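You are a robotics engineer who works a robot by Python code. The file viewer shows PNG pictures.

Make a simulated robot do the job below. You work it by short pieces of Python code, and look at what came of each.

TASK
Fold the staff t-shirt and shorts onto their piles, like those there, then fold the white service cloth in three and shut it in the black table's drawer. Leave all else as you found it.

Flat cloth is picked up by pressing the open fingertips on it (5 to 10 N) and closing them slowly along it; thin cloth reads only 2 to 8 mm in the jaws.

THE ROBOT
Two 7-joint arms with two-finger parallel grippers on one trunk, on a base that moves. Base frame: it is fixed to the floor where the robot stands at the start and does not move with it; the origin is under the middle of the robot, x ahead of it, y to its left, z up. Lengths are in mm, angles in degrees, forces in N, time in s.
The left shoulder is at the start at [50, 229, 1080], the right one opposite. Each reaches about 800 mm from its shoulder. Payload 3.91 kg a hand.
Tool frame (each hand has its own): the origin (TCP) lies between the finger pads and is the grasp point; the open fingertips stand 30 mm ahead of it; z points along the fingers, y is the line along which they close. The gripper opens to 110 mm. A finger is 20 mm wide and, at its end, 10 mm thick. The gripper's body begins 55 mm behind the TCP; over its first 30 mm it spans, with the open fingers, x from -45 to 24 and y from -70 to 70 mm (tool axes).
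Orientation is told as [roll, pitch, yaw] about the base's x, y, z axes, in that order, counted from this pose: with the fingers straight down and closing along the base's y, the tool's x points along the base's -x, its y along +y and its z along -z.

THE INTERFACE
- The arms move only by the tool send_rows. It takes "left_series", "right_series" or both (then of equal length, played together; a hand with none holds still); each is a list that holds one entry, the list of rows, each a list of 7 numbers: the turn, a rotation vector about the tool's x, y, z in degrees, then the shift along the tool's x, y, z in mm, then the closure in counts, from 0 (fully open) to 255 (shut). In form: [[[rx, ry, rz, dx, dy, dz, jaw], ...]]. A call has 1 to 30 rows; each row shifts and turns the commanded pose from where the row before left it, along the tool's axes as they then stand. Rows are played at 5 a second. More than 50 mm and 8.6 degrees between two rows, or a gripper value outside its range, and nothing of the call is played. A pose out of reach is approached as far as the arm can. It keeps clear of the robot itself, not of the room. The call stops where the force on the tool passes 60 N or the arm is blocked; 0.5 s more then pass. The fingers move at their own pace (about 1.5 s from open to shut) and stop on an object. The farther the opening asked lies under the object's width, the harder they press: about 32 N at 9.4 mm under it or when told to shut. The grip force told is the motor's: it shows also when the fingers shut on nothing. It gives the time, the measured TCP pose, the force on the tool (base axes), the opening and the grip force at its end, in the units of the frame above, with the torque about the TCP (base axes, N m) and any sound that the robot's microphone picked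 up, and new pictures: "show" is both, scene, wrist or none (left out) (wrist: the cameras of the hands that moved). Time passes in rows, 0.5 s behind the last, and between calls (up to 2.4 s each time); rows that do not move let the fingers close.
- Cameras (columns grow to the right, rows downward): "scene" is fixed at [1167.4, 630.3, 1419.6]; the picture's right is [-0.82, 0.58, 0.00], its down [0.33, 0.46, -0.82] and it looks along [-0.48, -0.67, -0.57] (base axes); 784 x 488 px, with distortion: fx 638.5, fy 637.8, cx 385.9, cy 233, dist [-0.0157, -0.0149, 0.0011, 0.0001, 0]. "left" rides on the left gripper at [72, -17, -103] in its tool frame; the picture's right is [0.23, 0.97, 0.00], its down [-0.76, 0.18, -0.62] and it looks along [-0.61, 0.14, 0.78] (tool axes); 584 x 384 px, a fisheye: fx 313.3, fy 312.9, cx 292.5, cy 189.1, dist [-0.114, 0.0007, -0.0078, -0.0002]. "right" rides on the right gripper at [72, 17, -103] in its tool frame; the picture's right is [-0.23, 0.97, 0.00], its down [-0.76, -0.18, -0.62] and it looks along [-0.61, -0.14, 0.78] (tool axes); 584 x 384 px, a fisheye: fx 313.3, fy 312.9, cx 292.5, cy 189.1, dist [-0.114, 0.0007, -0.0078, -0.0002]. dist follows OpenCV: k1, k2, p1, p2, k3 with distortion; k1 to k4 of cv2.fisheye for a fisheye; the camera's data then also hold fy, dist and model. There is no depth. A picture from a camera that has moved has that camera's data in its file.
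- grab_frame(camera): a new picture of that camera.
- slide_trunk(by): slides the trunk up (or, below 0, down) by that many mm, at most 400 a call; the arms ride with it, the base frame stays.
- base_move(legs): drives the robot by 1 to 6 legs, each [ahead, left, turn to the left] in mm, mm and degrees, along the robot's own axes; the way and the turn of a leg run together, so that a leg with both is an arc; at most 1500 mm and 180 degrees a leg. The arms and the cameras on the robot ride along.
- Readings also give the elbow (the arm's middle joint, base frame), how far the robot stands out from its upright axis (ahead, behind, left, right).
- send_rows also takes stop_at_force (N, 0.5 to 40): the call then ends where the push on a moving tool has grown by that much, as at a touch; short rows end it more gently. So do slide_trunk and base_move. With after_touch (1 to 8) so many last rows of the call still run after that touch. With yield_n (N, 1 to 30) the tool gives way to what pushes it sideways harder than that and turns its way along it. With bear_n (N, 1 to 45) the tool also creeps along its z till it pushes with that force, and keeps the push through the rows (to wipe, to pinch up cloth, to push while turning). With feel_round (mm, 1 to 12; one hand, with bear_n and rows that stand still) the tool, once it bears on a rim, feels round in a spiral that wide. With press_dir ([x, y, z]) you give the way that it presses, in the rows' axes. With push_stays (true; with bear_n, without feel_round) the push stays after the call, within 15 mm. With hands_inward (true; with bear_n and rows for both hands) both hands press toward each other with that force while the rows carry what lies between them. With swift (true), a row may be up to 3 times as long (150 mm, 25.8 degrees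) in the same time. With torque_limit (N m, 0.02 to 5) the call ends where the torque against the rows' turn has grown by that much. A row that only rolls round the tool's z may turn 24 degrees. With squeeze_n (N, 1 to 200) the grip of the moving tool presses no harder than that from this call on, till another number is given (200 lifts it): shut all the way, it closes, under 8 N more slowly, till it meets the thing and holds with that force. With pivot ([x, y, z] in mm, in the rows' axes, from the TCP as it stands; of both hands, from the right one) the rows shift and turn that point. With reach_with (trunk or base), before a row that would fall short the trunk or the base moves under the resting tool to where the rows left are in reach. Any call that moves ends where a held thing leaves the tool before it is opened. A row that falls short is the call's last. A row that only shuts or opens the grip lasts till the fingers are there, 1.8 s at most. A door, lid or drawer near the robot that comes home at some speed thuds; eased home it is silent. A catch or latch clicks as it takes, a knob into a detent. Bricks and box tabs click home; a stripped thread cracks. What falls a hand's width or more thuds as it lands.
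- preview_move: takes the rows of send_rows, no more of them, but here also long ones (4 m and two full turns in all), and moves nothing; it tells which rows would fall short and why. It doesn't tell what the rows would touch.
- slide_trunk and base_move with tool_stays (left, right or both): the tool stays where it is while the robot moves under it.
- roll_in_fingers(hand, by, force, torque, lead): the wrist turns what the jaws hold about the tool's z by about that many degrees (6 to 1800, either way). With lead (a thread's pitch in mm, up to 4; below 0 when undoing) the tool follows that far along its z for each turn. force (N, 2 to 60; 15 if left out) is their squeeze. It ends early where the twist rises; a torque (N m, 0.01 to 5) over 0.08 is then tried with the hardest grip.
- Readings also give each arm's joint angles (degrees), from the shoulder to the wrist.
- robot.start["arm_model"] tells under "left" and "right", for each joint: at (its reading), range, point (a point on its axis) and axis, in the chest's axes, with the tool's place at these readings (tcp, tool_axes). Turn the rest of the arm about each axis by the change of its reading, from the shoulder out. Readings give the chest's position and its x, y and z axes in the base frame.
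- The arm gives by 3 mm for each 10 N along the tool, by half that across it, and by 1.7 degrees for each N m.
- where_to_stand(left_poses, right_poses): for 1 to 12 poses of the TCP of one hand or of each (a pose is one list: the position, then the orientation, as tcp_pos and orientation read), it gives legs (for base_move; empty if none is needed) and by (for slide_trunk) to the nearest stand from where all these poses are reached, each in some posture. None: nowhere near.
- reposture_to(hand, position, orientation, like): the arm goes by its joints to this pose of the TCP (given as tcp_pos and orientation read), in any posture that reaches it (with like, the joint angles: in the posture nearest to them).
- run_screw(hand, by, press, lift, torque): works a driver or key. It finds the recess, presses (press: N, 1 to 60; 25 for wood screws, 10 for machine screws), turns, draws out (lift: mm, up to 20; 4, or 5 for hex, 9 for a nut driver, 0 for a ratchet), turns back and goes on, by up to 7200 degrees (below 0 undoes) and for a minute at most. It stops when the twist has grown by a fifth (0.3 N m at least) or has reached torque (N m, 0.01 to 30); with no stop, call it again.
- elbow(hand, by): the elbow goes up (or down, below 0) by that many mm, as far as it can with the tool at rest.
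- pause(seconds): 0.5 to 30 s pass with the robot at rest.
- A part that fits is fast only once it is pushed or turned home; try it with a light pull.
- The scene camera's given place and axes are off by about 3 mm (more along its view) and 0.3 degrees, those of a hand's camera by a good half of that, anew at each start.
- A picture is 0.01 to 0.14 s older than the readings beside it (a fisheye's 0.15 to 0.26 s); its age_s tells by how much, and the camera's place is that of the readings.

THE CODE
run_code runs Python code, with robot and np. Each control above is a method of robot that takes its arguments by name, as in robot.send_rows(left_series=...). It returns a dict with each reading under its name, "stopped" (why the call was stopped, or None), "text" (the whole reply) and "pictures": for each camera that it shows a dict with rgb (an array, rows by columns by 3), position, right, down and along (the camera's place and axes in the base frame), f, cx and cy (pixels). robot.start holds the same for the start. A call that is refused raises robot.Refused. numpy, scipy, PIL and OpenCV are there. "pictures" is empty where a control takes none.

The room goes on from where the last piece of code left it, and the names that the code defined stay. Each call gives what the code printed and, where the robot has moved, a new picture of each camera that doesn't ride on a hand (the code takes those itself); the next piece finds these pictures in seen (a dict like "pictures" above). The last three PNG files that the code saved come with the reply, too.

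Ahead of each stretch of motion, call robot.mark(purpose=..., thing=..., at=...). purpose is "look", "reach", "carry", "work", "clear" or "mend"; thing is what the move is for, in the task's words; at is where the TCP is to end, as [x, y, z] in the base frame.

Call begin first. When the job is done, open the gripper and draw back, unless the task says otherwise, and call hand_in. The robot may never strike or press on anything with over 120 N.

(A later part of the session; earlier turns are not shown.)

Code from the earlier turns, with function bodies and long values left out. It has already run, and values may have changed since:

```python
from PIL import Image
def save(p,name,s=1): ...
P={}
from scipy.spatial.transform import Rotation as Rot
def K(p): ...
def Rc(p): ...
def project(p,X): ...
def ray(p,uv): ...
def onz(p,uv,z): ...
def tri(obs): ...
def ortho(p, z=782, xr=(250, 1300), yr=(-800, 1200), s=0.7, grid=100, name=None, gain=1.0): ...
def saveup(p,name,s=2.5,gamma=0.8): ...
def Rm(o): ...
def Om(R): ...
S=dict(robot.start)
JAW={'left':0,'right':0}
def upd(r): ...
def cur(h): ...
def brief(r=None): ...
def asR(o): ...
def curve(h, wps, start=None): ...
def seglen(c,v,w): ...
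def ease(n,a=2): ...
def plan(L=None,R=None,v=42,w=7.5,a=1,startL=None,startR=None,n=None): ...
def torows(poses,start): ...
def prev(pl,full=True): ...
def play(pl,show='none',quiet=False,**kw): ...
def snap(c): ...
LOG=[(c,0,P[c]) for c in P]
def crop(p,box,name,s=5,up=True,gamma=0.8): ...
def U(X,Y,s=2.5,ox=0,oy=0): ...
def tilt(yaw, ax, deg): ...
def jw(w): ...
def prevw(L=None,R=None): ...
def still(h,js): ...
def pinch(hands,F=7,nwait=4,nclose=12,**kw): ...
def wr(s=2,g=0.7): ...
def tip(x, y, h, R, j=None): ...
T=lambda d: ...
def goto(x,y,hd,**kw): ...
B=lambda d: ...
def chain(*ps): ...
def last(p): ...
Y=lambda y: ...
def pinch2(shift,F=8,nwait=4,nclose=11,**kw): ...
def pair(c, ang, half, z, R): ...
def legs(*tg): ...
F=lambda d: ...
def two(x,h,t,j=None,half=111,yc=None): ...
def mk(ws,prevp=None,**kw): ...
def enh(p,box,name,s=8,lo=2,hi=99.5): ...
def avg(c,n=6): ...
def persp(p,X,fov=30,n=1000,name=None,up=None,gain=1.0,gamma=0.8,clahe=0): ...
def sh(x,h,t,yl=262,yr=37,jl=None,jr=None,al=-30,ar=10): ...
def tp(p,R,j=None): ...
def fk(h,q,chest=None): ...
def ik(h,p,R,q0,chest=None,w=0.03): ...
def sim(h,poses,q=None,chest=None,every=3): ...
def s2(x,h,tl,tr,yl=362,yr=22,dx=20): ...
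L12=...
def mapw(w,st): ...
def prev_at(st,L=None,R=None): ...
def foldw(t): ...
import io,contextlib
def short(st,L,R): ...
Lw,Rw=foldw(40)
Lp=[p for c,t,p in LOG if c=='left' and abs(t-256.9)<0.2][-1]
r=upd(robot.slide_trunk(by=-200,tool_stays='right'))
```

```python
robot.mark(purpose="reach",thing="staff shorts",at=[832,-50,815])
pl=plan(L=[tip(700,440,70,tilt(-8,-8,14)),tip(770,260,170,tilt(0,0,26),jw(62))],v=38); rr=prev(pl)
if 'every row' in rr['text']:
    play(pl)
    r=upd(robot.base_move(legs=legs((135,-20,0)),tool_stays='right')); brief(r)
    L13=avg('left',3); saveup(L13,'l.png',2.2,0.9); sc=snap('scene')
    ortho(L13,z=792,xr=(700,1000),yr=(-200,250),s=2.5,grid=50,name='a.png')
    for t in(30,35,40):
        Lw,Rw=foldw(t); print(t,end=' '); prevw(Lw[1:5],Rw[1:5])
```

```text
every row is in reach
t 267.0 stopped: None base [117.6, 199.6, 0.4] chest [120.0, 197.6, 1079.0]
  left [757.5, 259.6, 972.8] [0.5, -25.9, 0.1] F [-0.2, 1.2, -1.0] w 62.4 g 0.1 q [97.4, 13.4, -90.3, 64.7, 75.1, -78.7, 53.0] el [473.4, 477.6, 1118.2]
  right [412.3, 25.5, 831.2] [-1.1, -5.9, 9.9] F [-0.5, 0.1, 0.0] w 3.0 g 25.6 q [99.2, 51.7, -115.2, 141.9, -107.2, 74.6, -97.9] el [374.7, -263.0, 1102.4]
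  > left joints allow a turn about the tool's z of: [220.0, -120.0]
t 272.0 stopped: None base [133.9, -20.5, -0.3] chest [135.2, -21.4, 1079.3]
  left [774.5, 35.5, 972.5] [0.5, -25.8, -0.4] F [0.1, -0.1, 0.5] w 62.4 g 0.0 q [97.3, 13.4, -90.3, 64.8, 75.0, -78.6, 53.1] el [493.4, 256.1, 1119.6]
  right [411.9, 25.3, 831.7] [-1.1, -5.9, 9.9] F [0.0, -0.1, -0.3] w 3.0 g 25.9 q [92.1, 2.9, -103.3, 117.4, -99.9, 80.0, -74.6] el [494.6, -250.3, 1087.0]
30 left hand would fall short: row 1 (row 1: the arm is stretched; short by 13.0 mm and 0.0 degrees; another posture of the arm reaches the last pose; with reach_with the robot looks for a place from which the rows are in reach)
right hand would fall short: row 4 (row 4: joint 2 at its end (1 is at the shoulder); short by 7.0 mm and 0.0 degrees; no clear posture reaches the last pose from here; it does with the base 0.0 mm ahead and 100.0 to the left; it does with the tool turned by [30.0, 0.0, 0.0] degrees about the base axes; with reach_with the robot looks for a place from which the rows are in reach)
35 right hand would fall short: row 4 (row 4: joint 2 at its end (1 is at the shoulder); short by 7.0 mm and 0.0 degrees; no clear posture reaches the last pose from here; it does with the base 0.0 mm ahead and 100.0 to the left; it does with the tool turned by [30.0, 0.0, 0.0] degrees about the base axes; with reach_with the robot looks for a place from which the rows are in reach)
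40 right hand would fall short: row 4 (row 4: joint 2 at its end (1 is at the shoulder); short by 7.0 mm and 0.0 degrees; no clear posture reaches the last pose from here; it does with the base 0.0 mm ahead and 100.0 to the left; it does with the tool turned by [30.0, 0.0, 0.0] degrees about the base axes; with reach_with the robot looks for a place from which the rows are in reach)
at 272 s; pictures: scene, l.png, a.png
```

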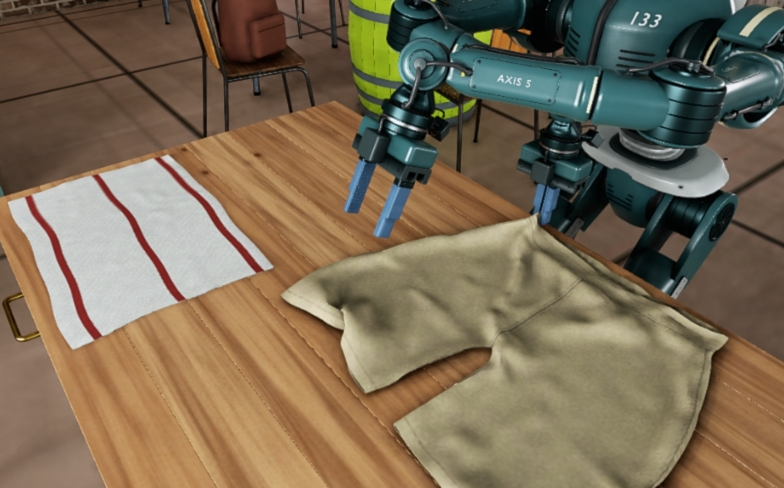

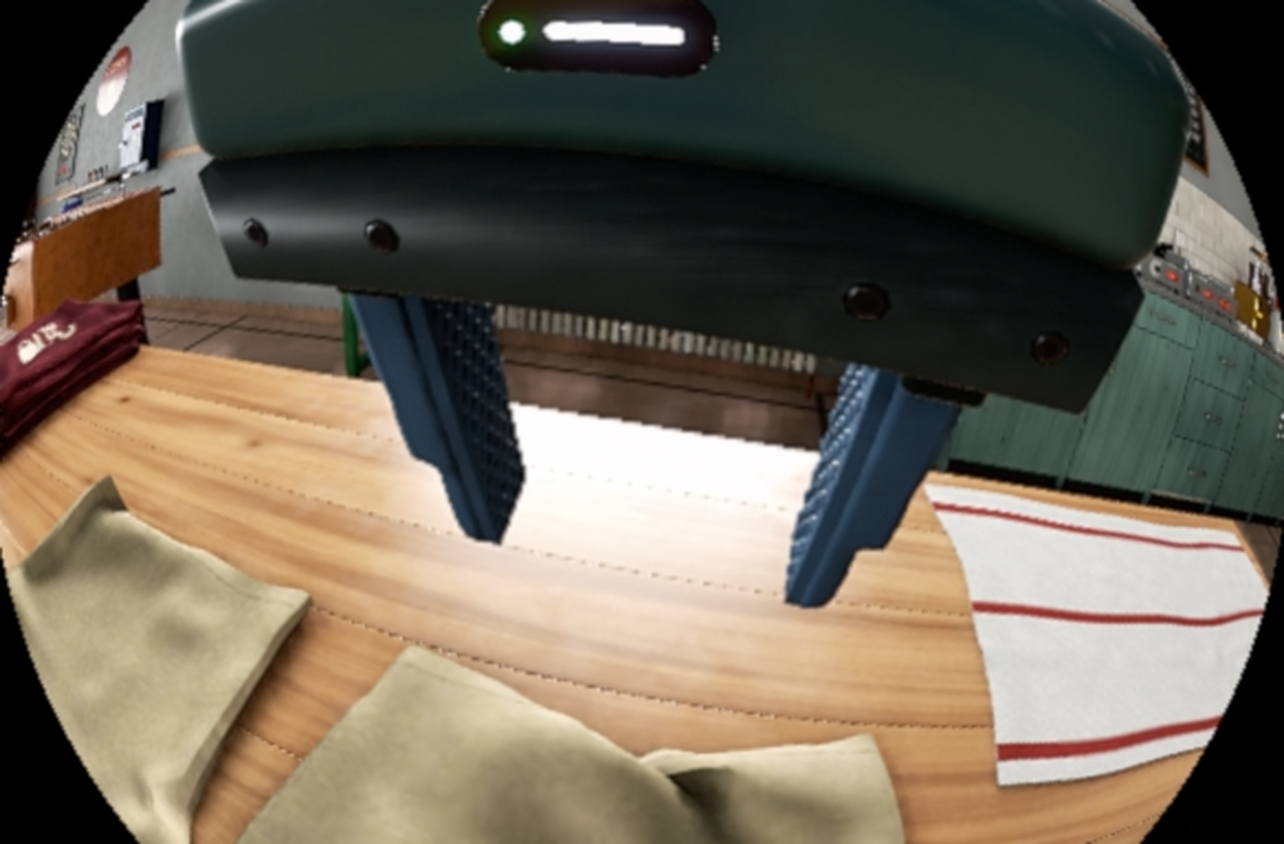

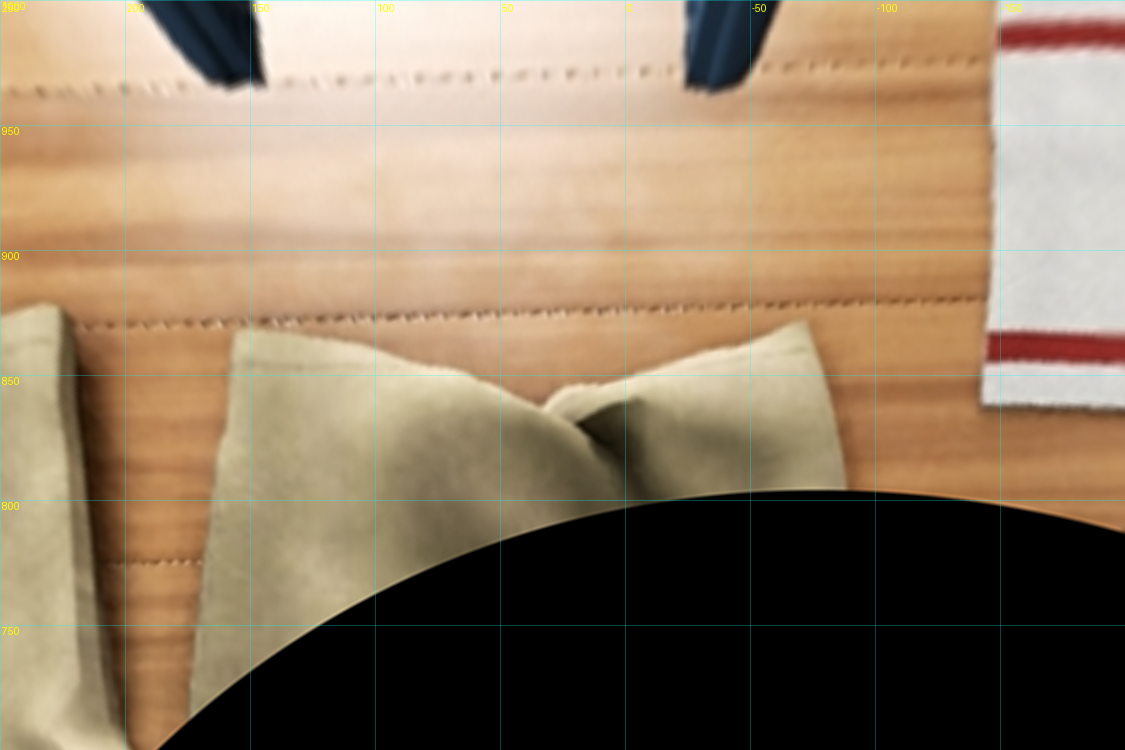

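```python
RH=tilt(0,0,35)
pl=plan(L=[tip(835,-35,70,RH,jw(58)),tip(852,-49,14,RH,jw(58))],v=30); rr=prev(pl)
def pinch3(h,F=8,nwait=4,nclose=9,d=(0,0,0)):
    R=cur(h)[1]; dl=R.T@np.array(d,float)/nclose
    rows=still(h,[JAW[h]]*nwait)+[[0,0,0,*map(float,dl),int(round(j))] for j in np.linspace(JAW[h],255,nclose+1)[1:]]+still(h,[255]*2)
    r=upd(robot.send_rows(bear_n=F,press_dir=[float(x) for x in R.T@[0,0,-1.]],show='none',**{h+'_series':[rows]})); JAW[h]=255; brief(r); return r
if 'every row' in rr['text']:
    play(pl); snap('left'); saveup(P['left'],'a.png',2,0.8)
    pinch3('left',d=(3,-4,0)); snap('left'); saveup(P['left'],'l.png',2,0.8)
```

```text
every row is in reach
t 274.5 stopped: None base [134.0, -20.6, -0.3] chest [135.4, -21.3, 1079.3]
  left [833.8, -48.5, 817.9] [0.1, -35.1, 0.0] F [0.5, 0.0, 0.0] w 57.9 g 0.0 q [79.7, -12.9, -93.6, 23.8, 61.2, -54.2, 48.2] el [478.4, 116.4, 1023.5]
  right [411.7, 25.4, 832.3] [-1.2, -5.9, 9.9] F [0.3, -0.1, 0.5] w 3.0 g 25.6 q [92.2, 2.9, -103.2, 117.4, -99.7, 80.1, -74.6] el [494.6, -250.3, 1087.0]
  > left joints allow a turn about the tool's z of: [220.0, -120.0]
t 279.8 stopped: stopped in row 13 (left hand): the arm was blocked (arm near the other arm); the commanded pose is now the measured one base [134.0, -20.6, -0.3] chest [135.8, -21.3, 1081.6]
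  left [838.7, -52.3, 812.3] [0.0, -35.6, -0.3] F [-0.2, -0.2, 2.8] w 4.3 g 7.5 q [78.4, -17.6, -91.9, 14.5, 61.7, -51.2, 43.3] el [469.2, 92.5, 1022.1]
  right [411.7, 25.0, 832.4] [-1.2, -5.9, 9.9] F [0.6, -0.1, -0.6] w 3.0 g 26.3 q [92.1, 2.9, -103.2, 117.4, -99.8, 80.0, -74.5] el [493.6, -247.9, 1085.7]
  > left joints allow a turn about the tool's z of: [210.0, -130.0]
  > stops so far: 1
  > stopped in row 13 (left hand): the arm was blocked (arm near the other arm); the commanded pose is now the measured one
at 280 s; pictures: scene, a.png, l.png
```

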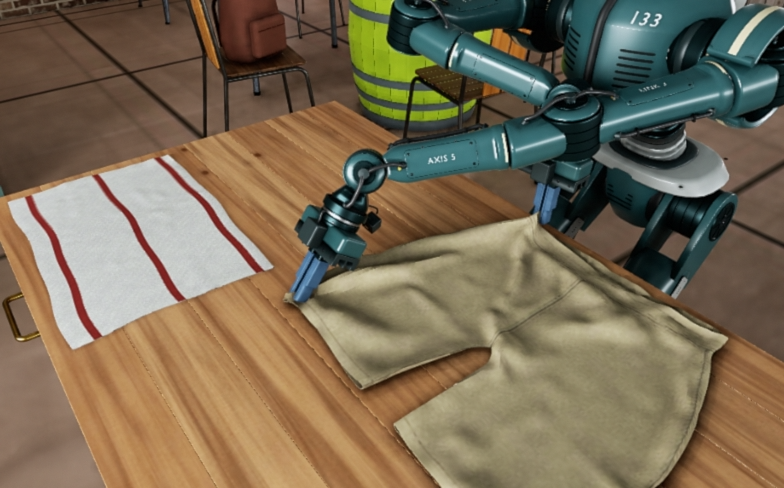

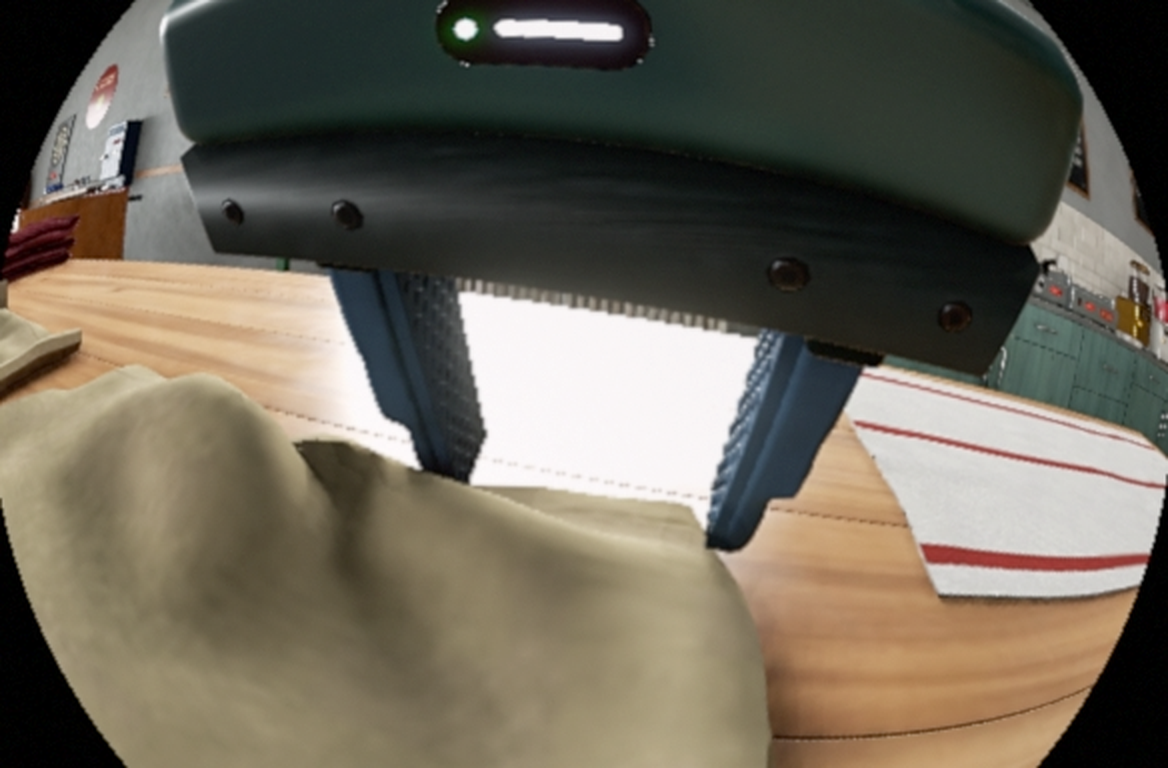

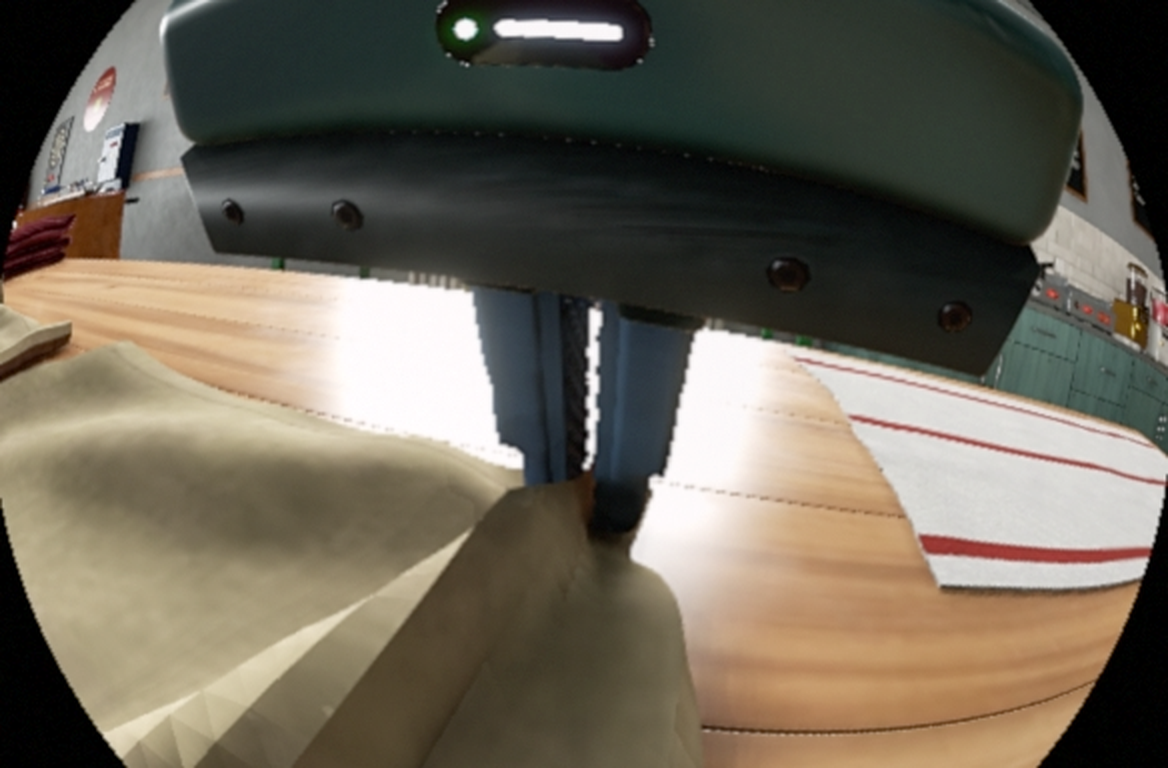

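```python
H=lambda roll,t=38: Rot.from_rotvec([np.radians(roll),0,0]).as_matrix()@tilt(0,0,t)   # roll>0: fingers point toward +y
print(H(20)[:,2])
Lw=[tip(852,-40,55,H(0)),tip(852,20,150,H(3)),tip(856,100,220,H(3)),tip(858,160,245,H(0))]
Rw=[tip(415,27,26,tilt(10,0,6)),tip(415,55,85,tilt(8,30,6)),tip(414,110,140,tilt(4,60,6)),tip(412,160,162,tilt(0,80,6))]
pl=plan(L=Lw,R=Rw,v=22,a=2); rr=prev(pl)
qL=S['left_joint angles'];qR=S['right_joint angles']
for a,b in list(zip(pl['left'],pl['right']))[::2]:
    qL,_=ik('left',a[0],a[1],qL); qR,_=ik('right',b[0],b[1],qR)
    el=fk('left',qL)[2][3]; wr_=fk('right',qR)[2][5]; print(el,wr_,round(np.linalg.norm(el-wr_)))
```

```text
[ 0.6  0.3 -0.7]
every row is in reach
[ 477.5  110.2 1025.3] [ 391.8   25.5 1021.4] 121
[ 490.9  151.5 1042.5] [ 391.9   26.6 1024. ] 160
[ 496.3  175.3 1062.8] [ 393.    28.6 1036.5] 181
[ 498.4  198.6 1082.1] [ 394.1   35.5 1062.2] 195
[ 497.7  220.9 1098.9] [ 395.5   45.2 1087.2] 204
[ 494.7  244.  1113. ] [ 398.5   60.5 1110.1] 207
[ 489.8  266.3 1124.3] [ 401.3   80.9 1131.5] 206
[ 483.   290.7 1130.5] [ 404.7  105.8 1148.1] 202
[ 475.8  312.1 1132.5] [ 407.4  131.7 1158.9] 195
at 280 s; pictures: scene
```

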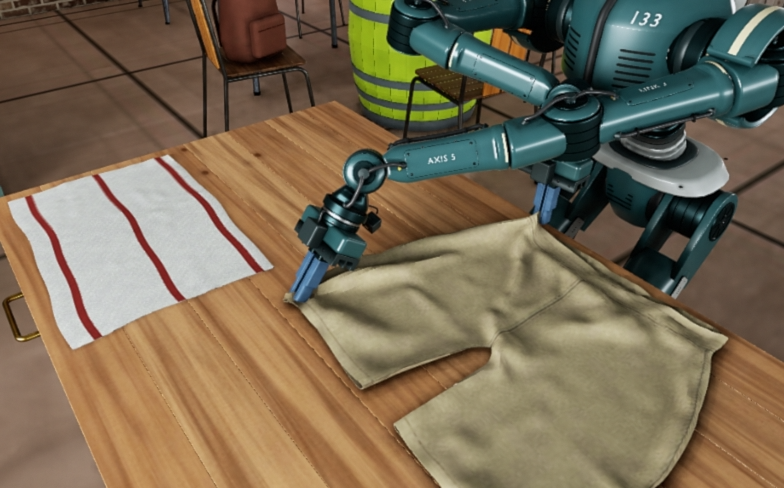

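```python
robot.mark(purpose="work",thing="staff shorts",at=[840,450,830])
r=play(pl)
if not r['stopped']:
    crop(snap('scene'),(250,60,784,488),'a.png',2,gamma=1.0)
    r=upd(robot.base_move(legs=legs((138,250,0)),tool_stays='both')); brief(r)
    wr(2,0.85)
```

```text
t 283.8 stopped: None base [134.0, -20.6, -0.3] chest [134.7, -20.4, 1079.8]
  left [838.5, 160.4, 1049.1] [0.3, -37.7, -0.1] F [-1.3, 0.7, -0.3] w 4.3 g 6.9 q [99.7, 24.4, -84.0, 59.2, 70.2, -72.4, 36.9] el [474.1, 315.7, 1132.1]
  right [411.6, 157.0, 971.8] [5.7, -1.4, 0.2] F [1.2, 0.1, -0.4] w 3.0 g 25.5 q [101.7, -14.7, -83.8, 91.1, -81.6, 87.9, -74.0] el [472.7, -153.3, 1142.4]
  > left joints allow a turn about the tool's z of: [210.0, -140.0]
  > right joints allow a turn about the tool's z of: [40.0, -90.0]
  > stops so far: 1
t 289.2 stopped: None base [140.0, 181.4, -0.2] chest [139.5, 181.7, 1080.5]
  left [838.8, 160.0, 1048.9] [0.3, -37.8, 0.0] F [-0.5, -0.1, -0.7] w 4.3 g 7.4 q [101.2, -10.3, -85.0, 29.2, 67.8, -72.4, 42.2] el [485.0, 333.9, 1139.6]
  right [411.6, 156.7, 971.9] [5.9, -1.1, -0.1] F [1.0, 0.9, 0.1] w 3.0 g 25.6 q [98.4, 23.6, -79.7, 129.1, -78.1, 90.2, -73.5] el [478.2, -157.9, 1125.4]
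  > stops so far: 1
  > cut short: leg 1
at 289 s; pictures: scene, a.png, l.png, r.png
```

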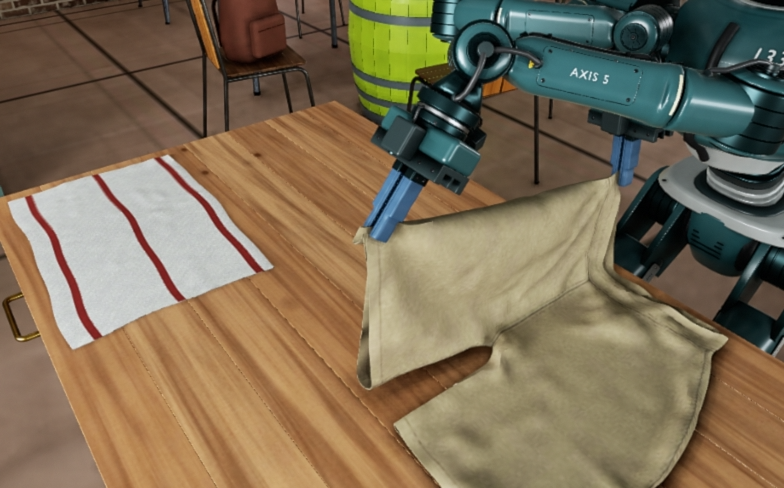

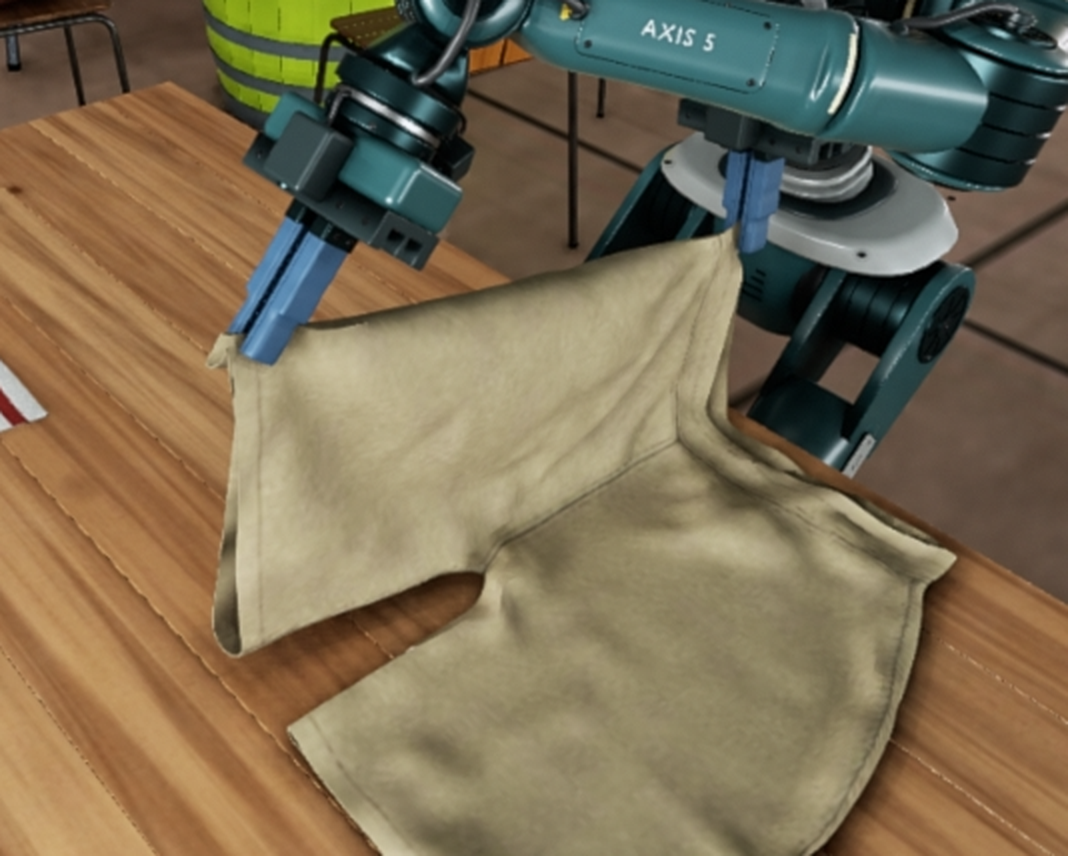

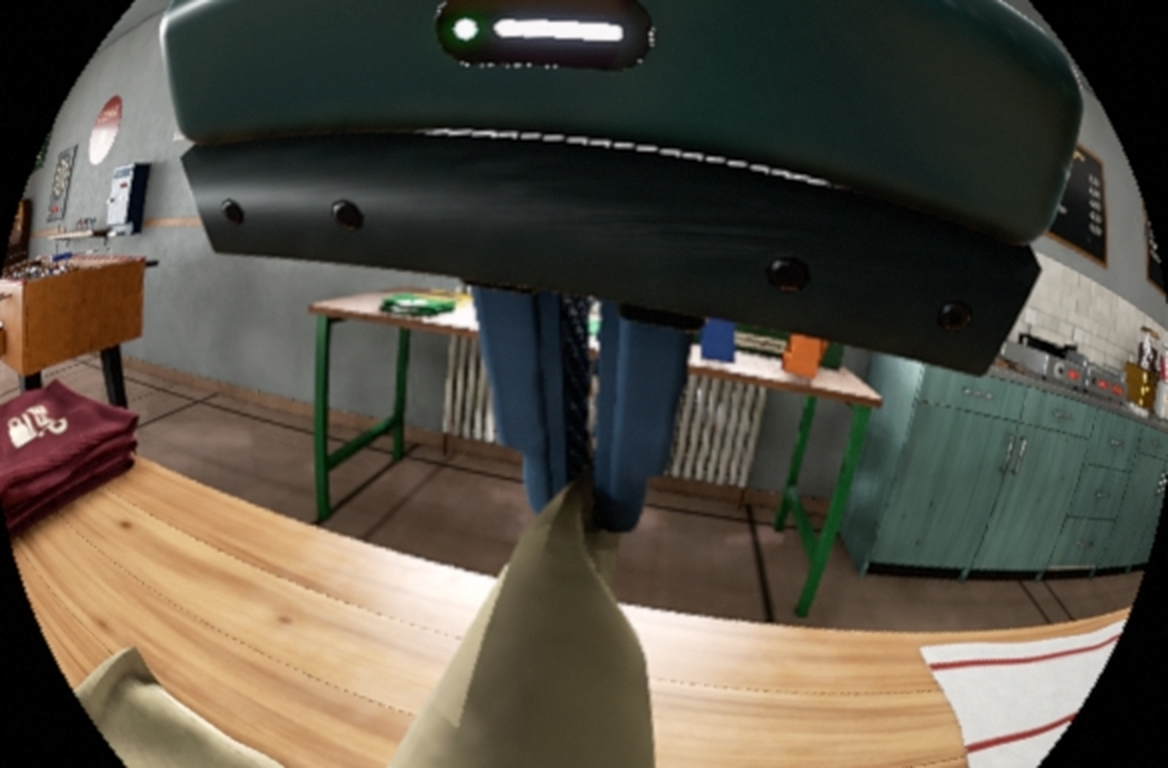

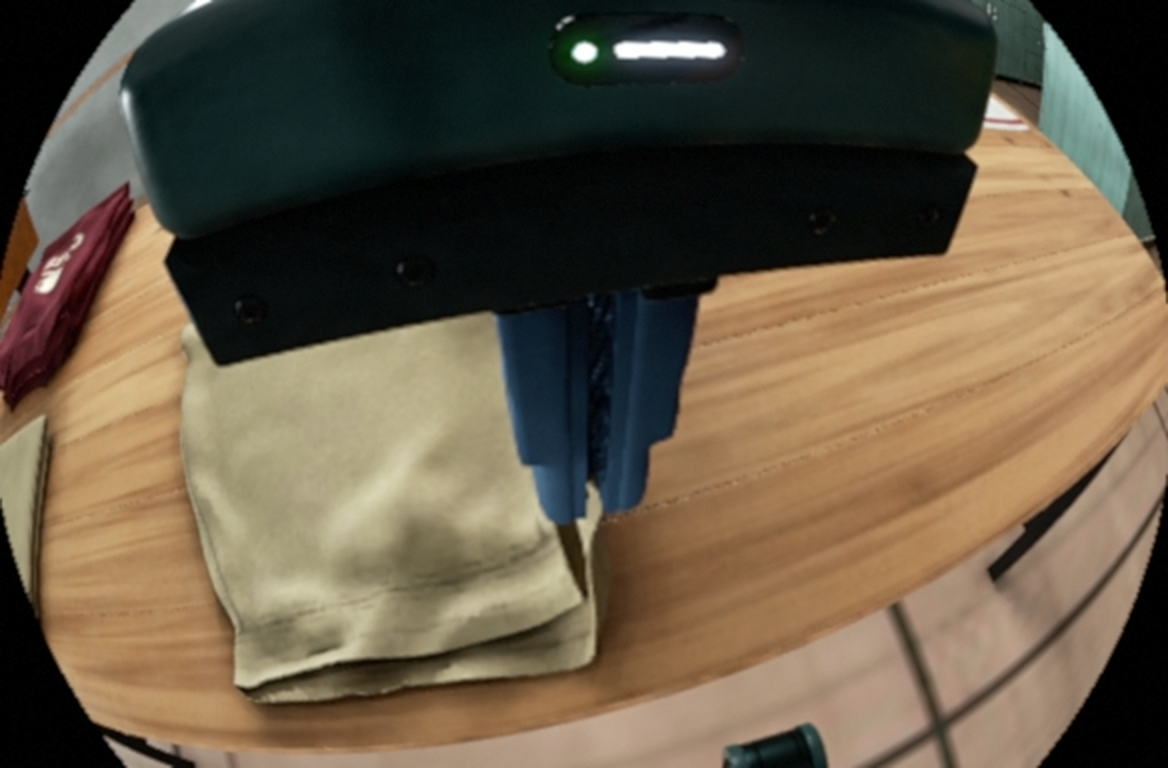

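```python
Lw=[tip(859,240,226,H(-4,37)),tip(860,340,132,H(-18,36)),tip(861,448,28,H(-30,34))]
Rw=[tip(411,232,150,tilt(0,90,3)),tip(409,302,92,tilt(-5,-90,8)),tip(406,370,24,tilt(-10,-90,15))]
print(short((140,236,0,1080),Lw,Rw))
Rw2=[tip(411,232,150,tilt(0,90,3)),tip(409,302,92,tilt(-5,-90,0)),tip(406,370,24,tilt(-10,-90,0))]
print(short((140,236,0,1080),Lw,Rw2)); print(short((140,260,0,1080),Lw,Rw))
```

```text
OK
OK
OK
at 290 s; pictures: scene
```

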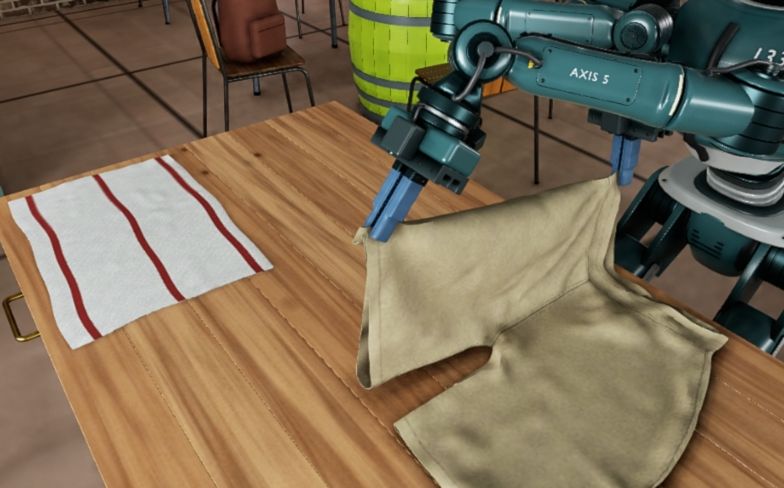

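```python
r=upd(robot.base_move(legs=legs((138,241,0)))); brief(r)
Rw=[tip(411,238,146,tilt(0,90,3)),tip(409,304,90,tilt(-5,-90,5)),tip(406,368,26,tilt(-10,-90,10))]
pl=plan(L=Lw,R=Rw,v=18,a=2); rr=prev(pl)
if 'every row' in rr['text']:
    play(pl); wr(2,0.85)
    ortho(snap('scene'),z=792,xr=(350,1000),yr=(50,550),s=1.8,grid=50,name='o.png')
```

```text
t 291.7 stopped: None base [136.7, 242.9, -0.5] chest [137.3, 241.7, 1078.9]
  left [836.6, 221.1, 1048.2] [0.3, -37.7, 0.4] F [-0.8, 0.0, 0.0] w 4.3 g 7.1 q [101.2, -10.2, -85.0, 29.2, 67.8, -72.4, 42.2] el [483.0, 394.1, 1139.6]
  right [410.6, 217.1, 971.5] [5.9, -1.1, 0.2] F [0.8, -1.0, -1.1] w 3.0 g 26.1 q [98.5, 23.6, -79.6, 129.0, -78.0, 90.3, -73.5] el [474.7, -93.9, 1125.9]
  > stops so far: 1
every row is in reach
t 296.5 stopped: None base [136.7, 243.2, -0.5] chest [137.2, 241.8, 1079.3]
  left [845.5, 459.8, 829.4] [-35.0, -29.1, 18.6] F [-1.6, -1.2, 0.5] w 4.4 g 7.7 q [70.2, 31.3, -70.9, 51.6, 89.8, -44.8, 19.4] el [448.7, 615.0, 992.7]
  right [406.5, 373.3, 838.2] [-9.5, -1.8, -9.7] F [1.1, -0.4, -0.3] w 3.0 g 25.8 q [89.6, -16.4, -99.7, 91.5, -87.7, 89.7, -62.6] el [479.4, 119.2, 1074.2]
  > left joints allow a turn about the tool's z of: [190.0, -150.0]
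  > right joints allow a turn about the tool's z of: [240.0, -110.0]
  > stops so far: 1
at 297 s; pictures: scene, l.png, r.png, o.png
```

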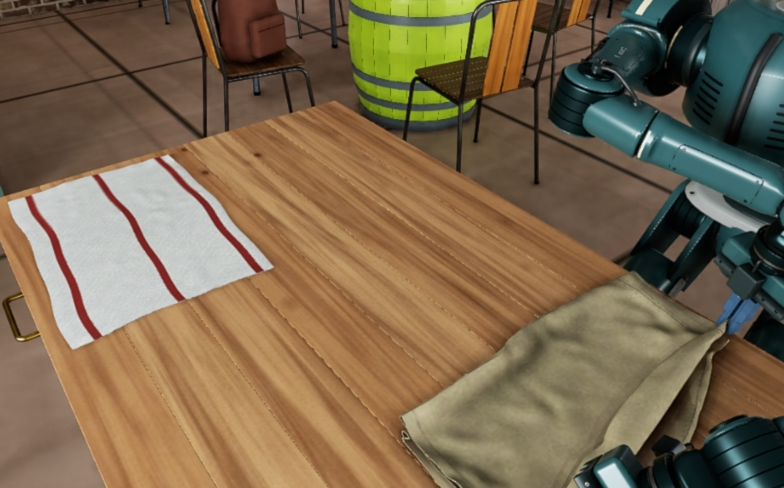

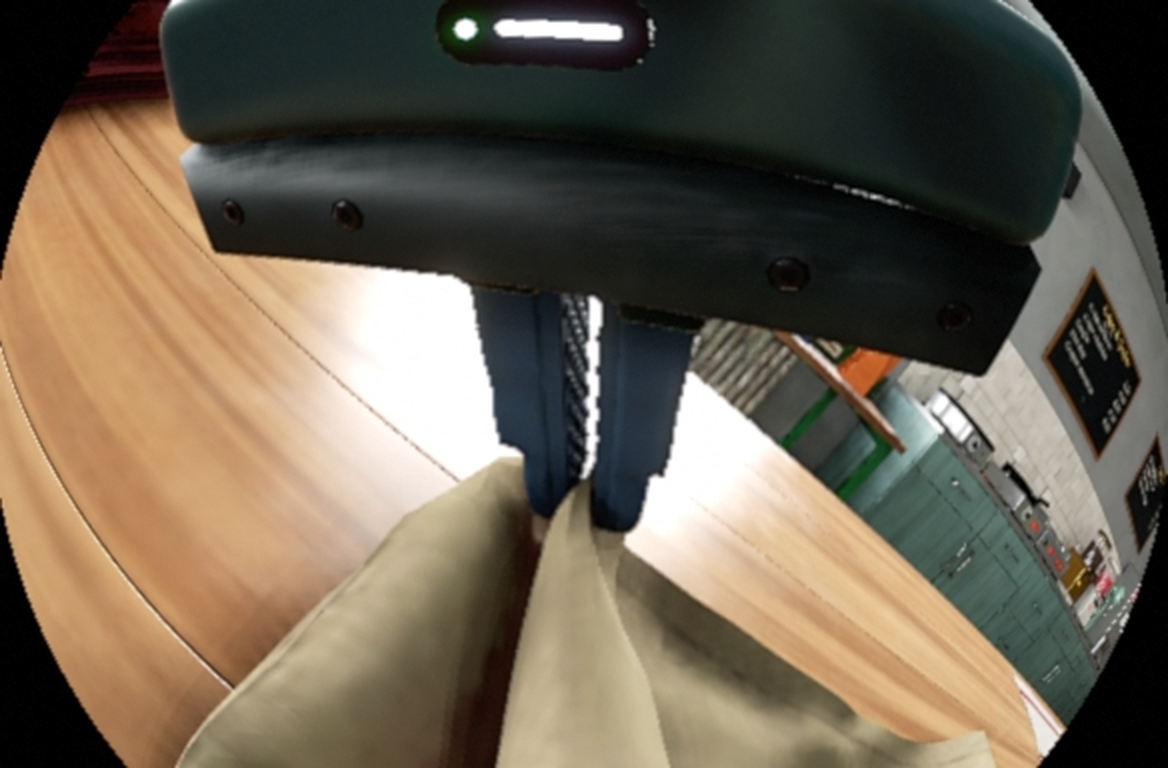

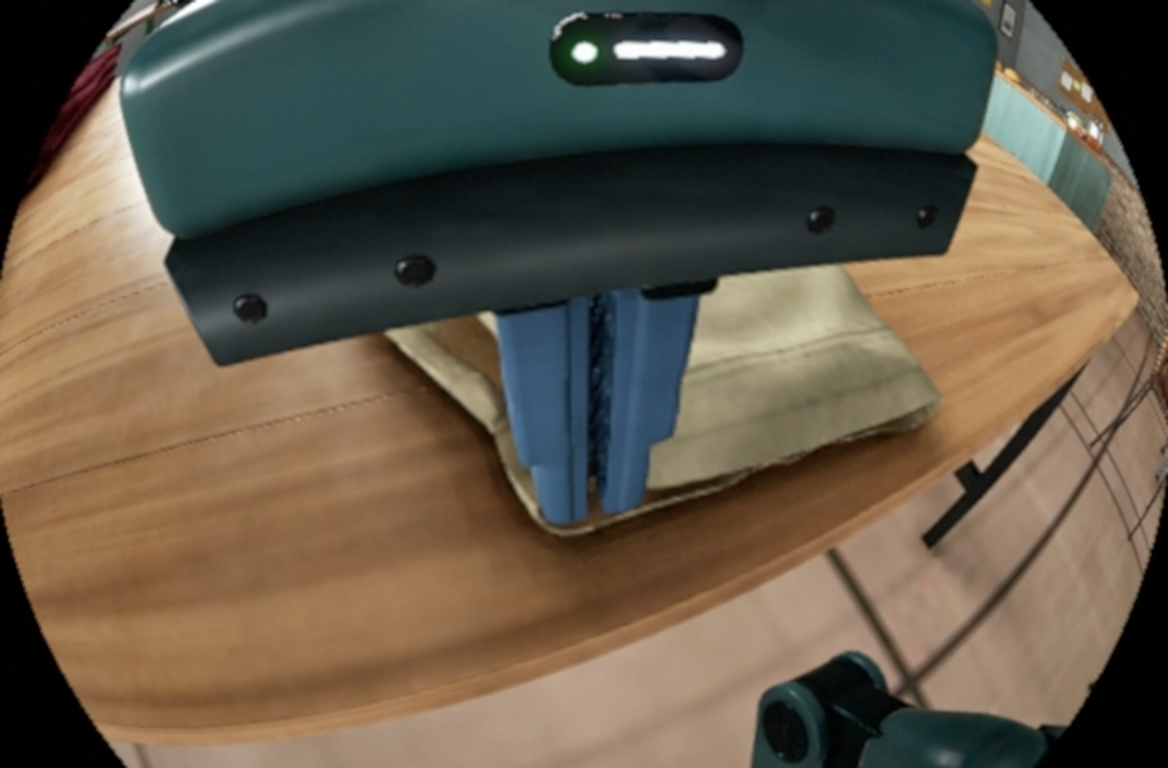

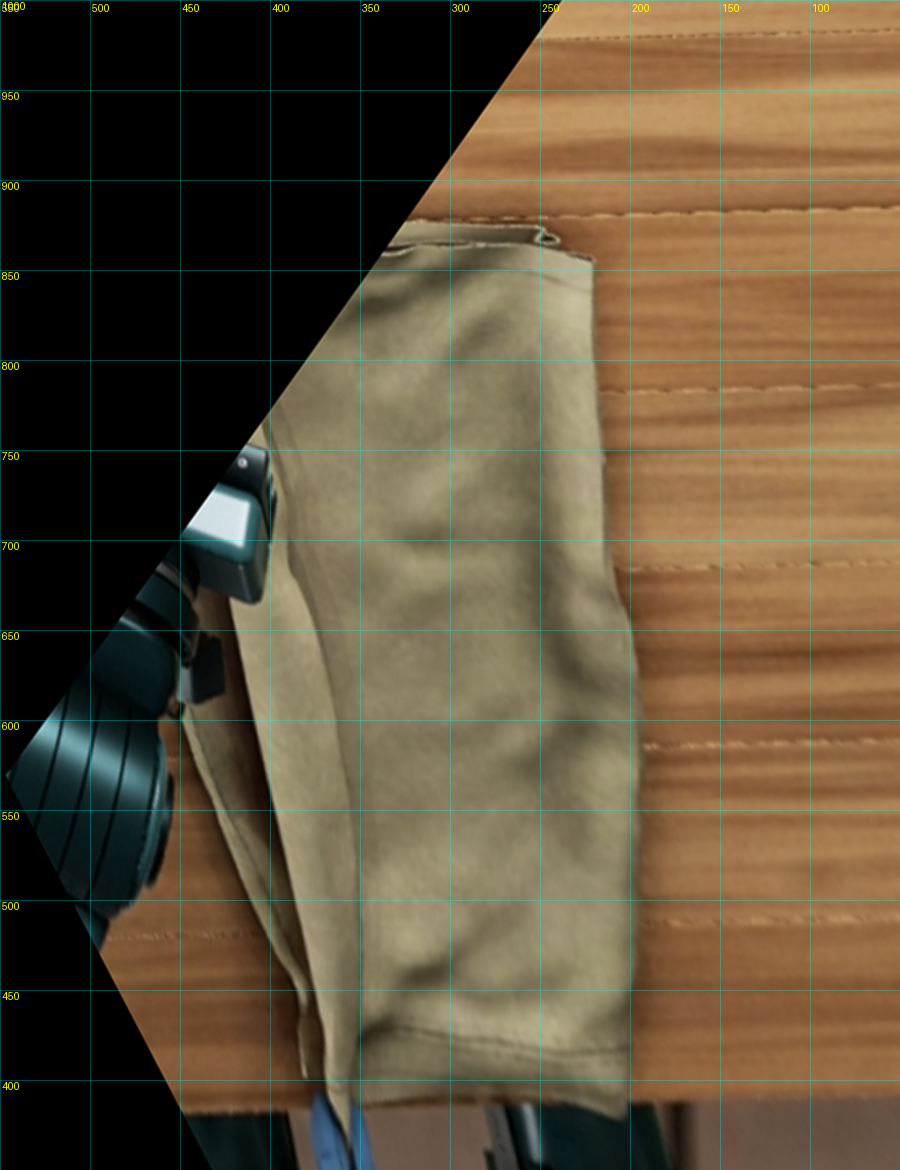

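```python
robot.mark(purpose="clear",thing="staff shorts",at=[690,500,980])
Rr=tilt(-10,-90,10)
p0=plan(L=[tip(860,456,22,H(-33,34),255)],R=[tip(408,374,18,Rr,255)],a=0,n=2)
p1=plan(L=[tip(860,462,29,H(-33,34),jw(28))],R=[tip(406,376,22,Rr,jw(26))],a=0,n=2,**last(p0))
p2=plan(L=[tip(862,500,48,H(-30,34),jw(34))],R=[tip(398,372,62,Rr,jw(30))],v=14,a=0,**last(p1))
p3=plan(L=[tip(830,505,120,H(-18,28),jw(60)),tip(690,480,190,tilt(-30,-30,8),jw(85))],R=[tip(440,330,140,tilt(-20,-20,4),jw(55)),tip(560,215,190,tilt(-30,-30,4),jw(85))],v=36,**last(p2))
pl=chain(p0,p1,p2,p3); rr=prev(pl)
if 'every row' in rr['text']:
    play(pl); wr(2,0.9)
    a=ortho(P['left'],z=794,xr=(350,1000),yr=(130,550),s=1.8,grid=50); b=ortho(snap('scene'),z=794,xr=(350,1000),yr=(130,550),s=1.8,grid=50)
    Image.fromarray(np.hstack([np.array(a),np.array(b)])).save('o.png')
```

```text
every row is in reach
t 300.8 stopped: None base [136.7, 243.2, -0.5] chest [137.6, 242.8, 1081.0]
  left [686.9, 484.1, 999.4] [0.3, -7.8, -30.0] F [-0.4, -0.3, 0.3] w 87.5 g 0.1 q [95.2, 42.4, -78.3, 81.3, 90.0, -97.9, 9.3] el [430.1, 666.8, 1106.2]
  right [558.1, 215.7, 997.4] [-0.3, -4.1, -30.1] F [-0.5, 0.1, 1.0] w 85.4 g 0.1 q [101.4, 18.4, -84.2, 98.2, -81.8, 99.4, -69.3] el [483.5, -68.9, 1143.1]
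  > left joints allow a turn about the tool's z of: [180.0, -160.0]
  > right joints allow a turn about the tool's z of: [280.0, -100.0]
  > stops so far: 1
at 301 s; pictures: scene, l.png, r.png, o.png
```

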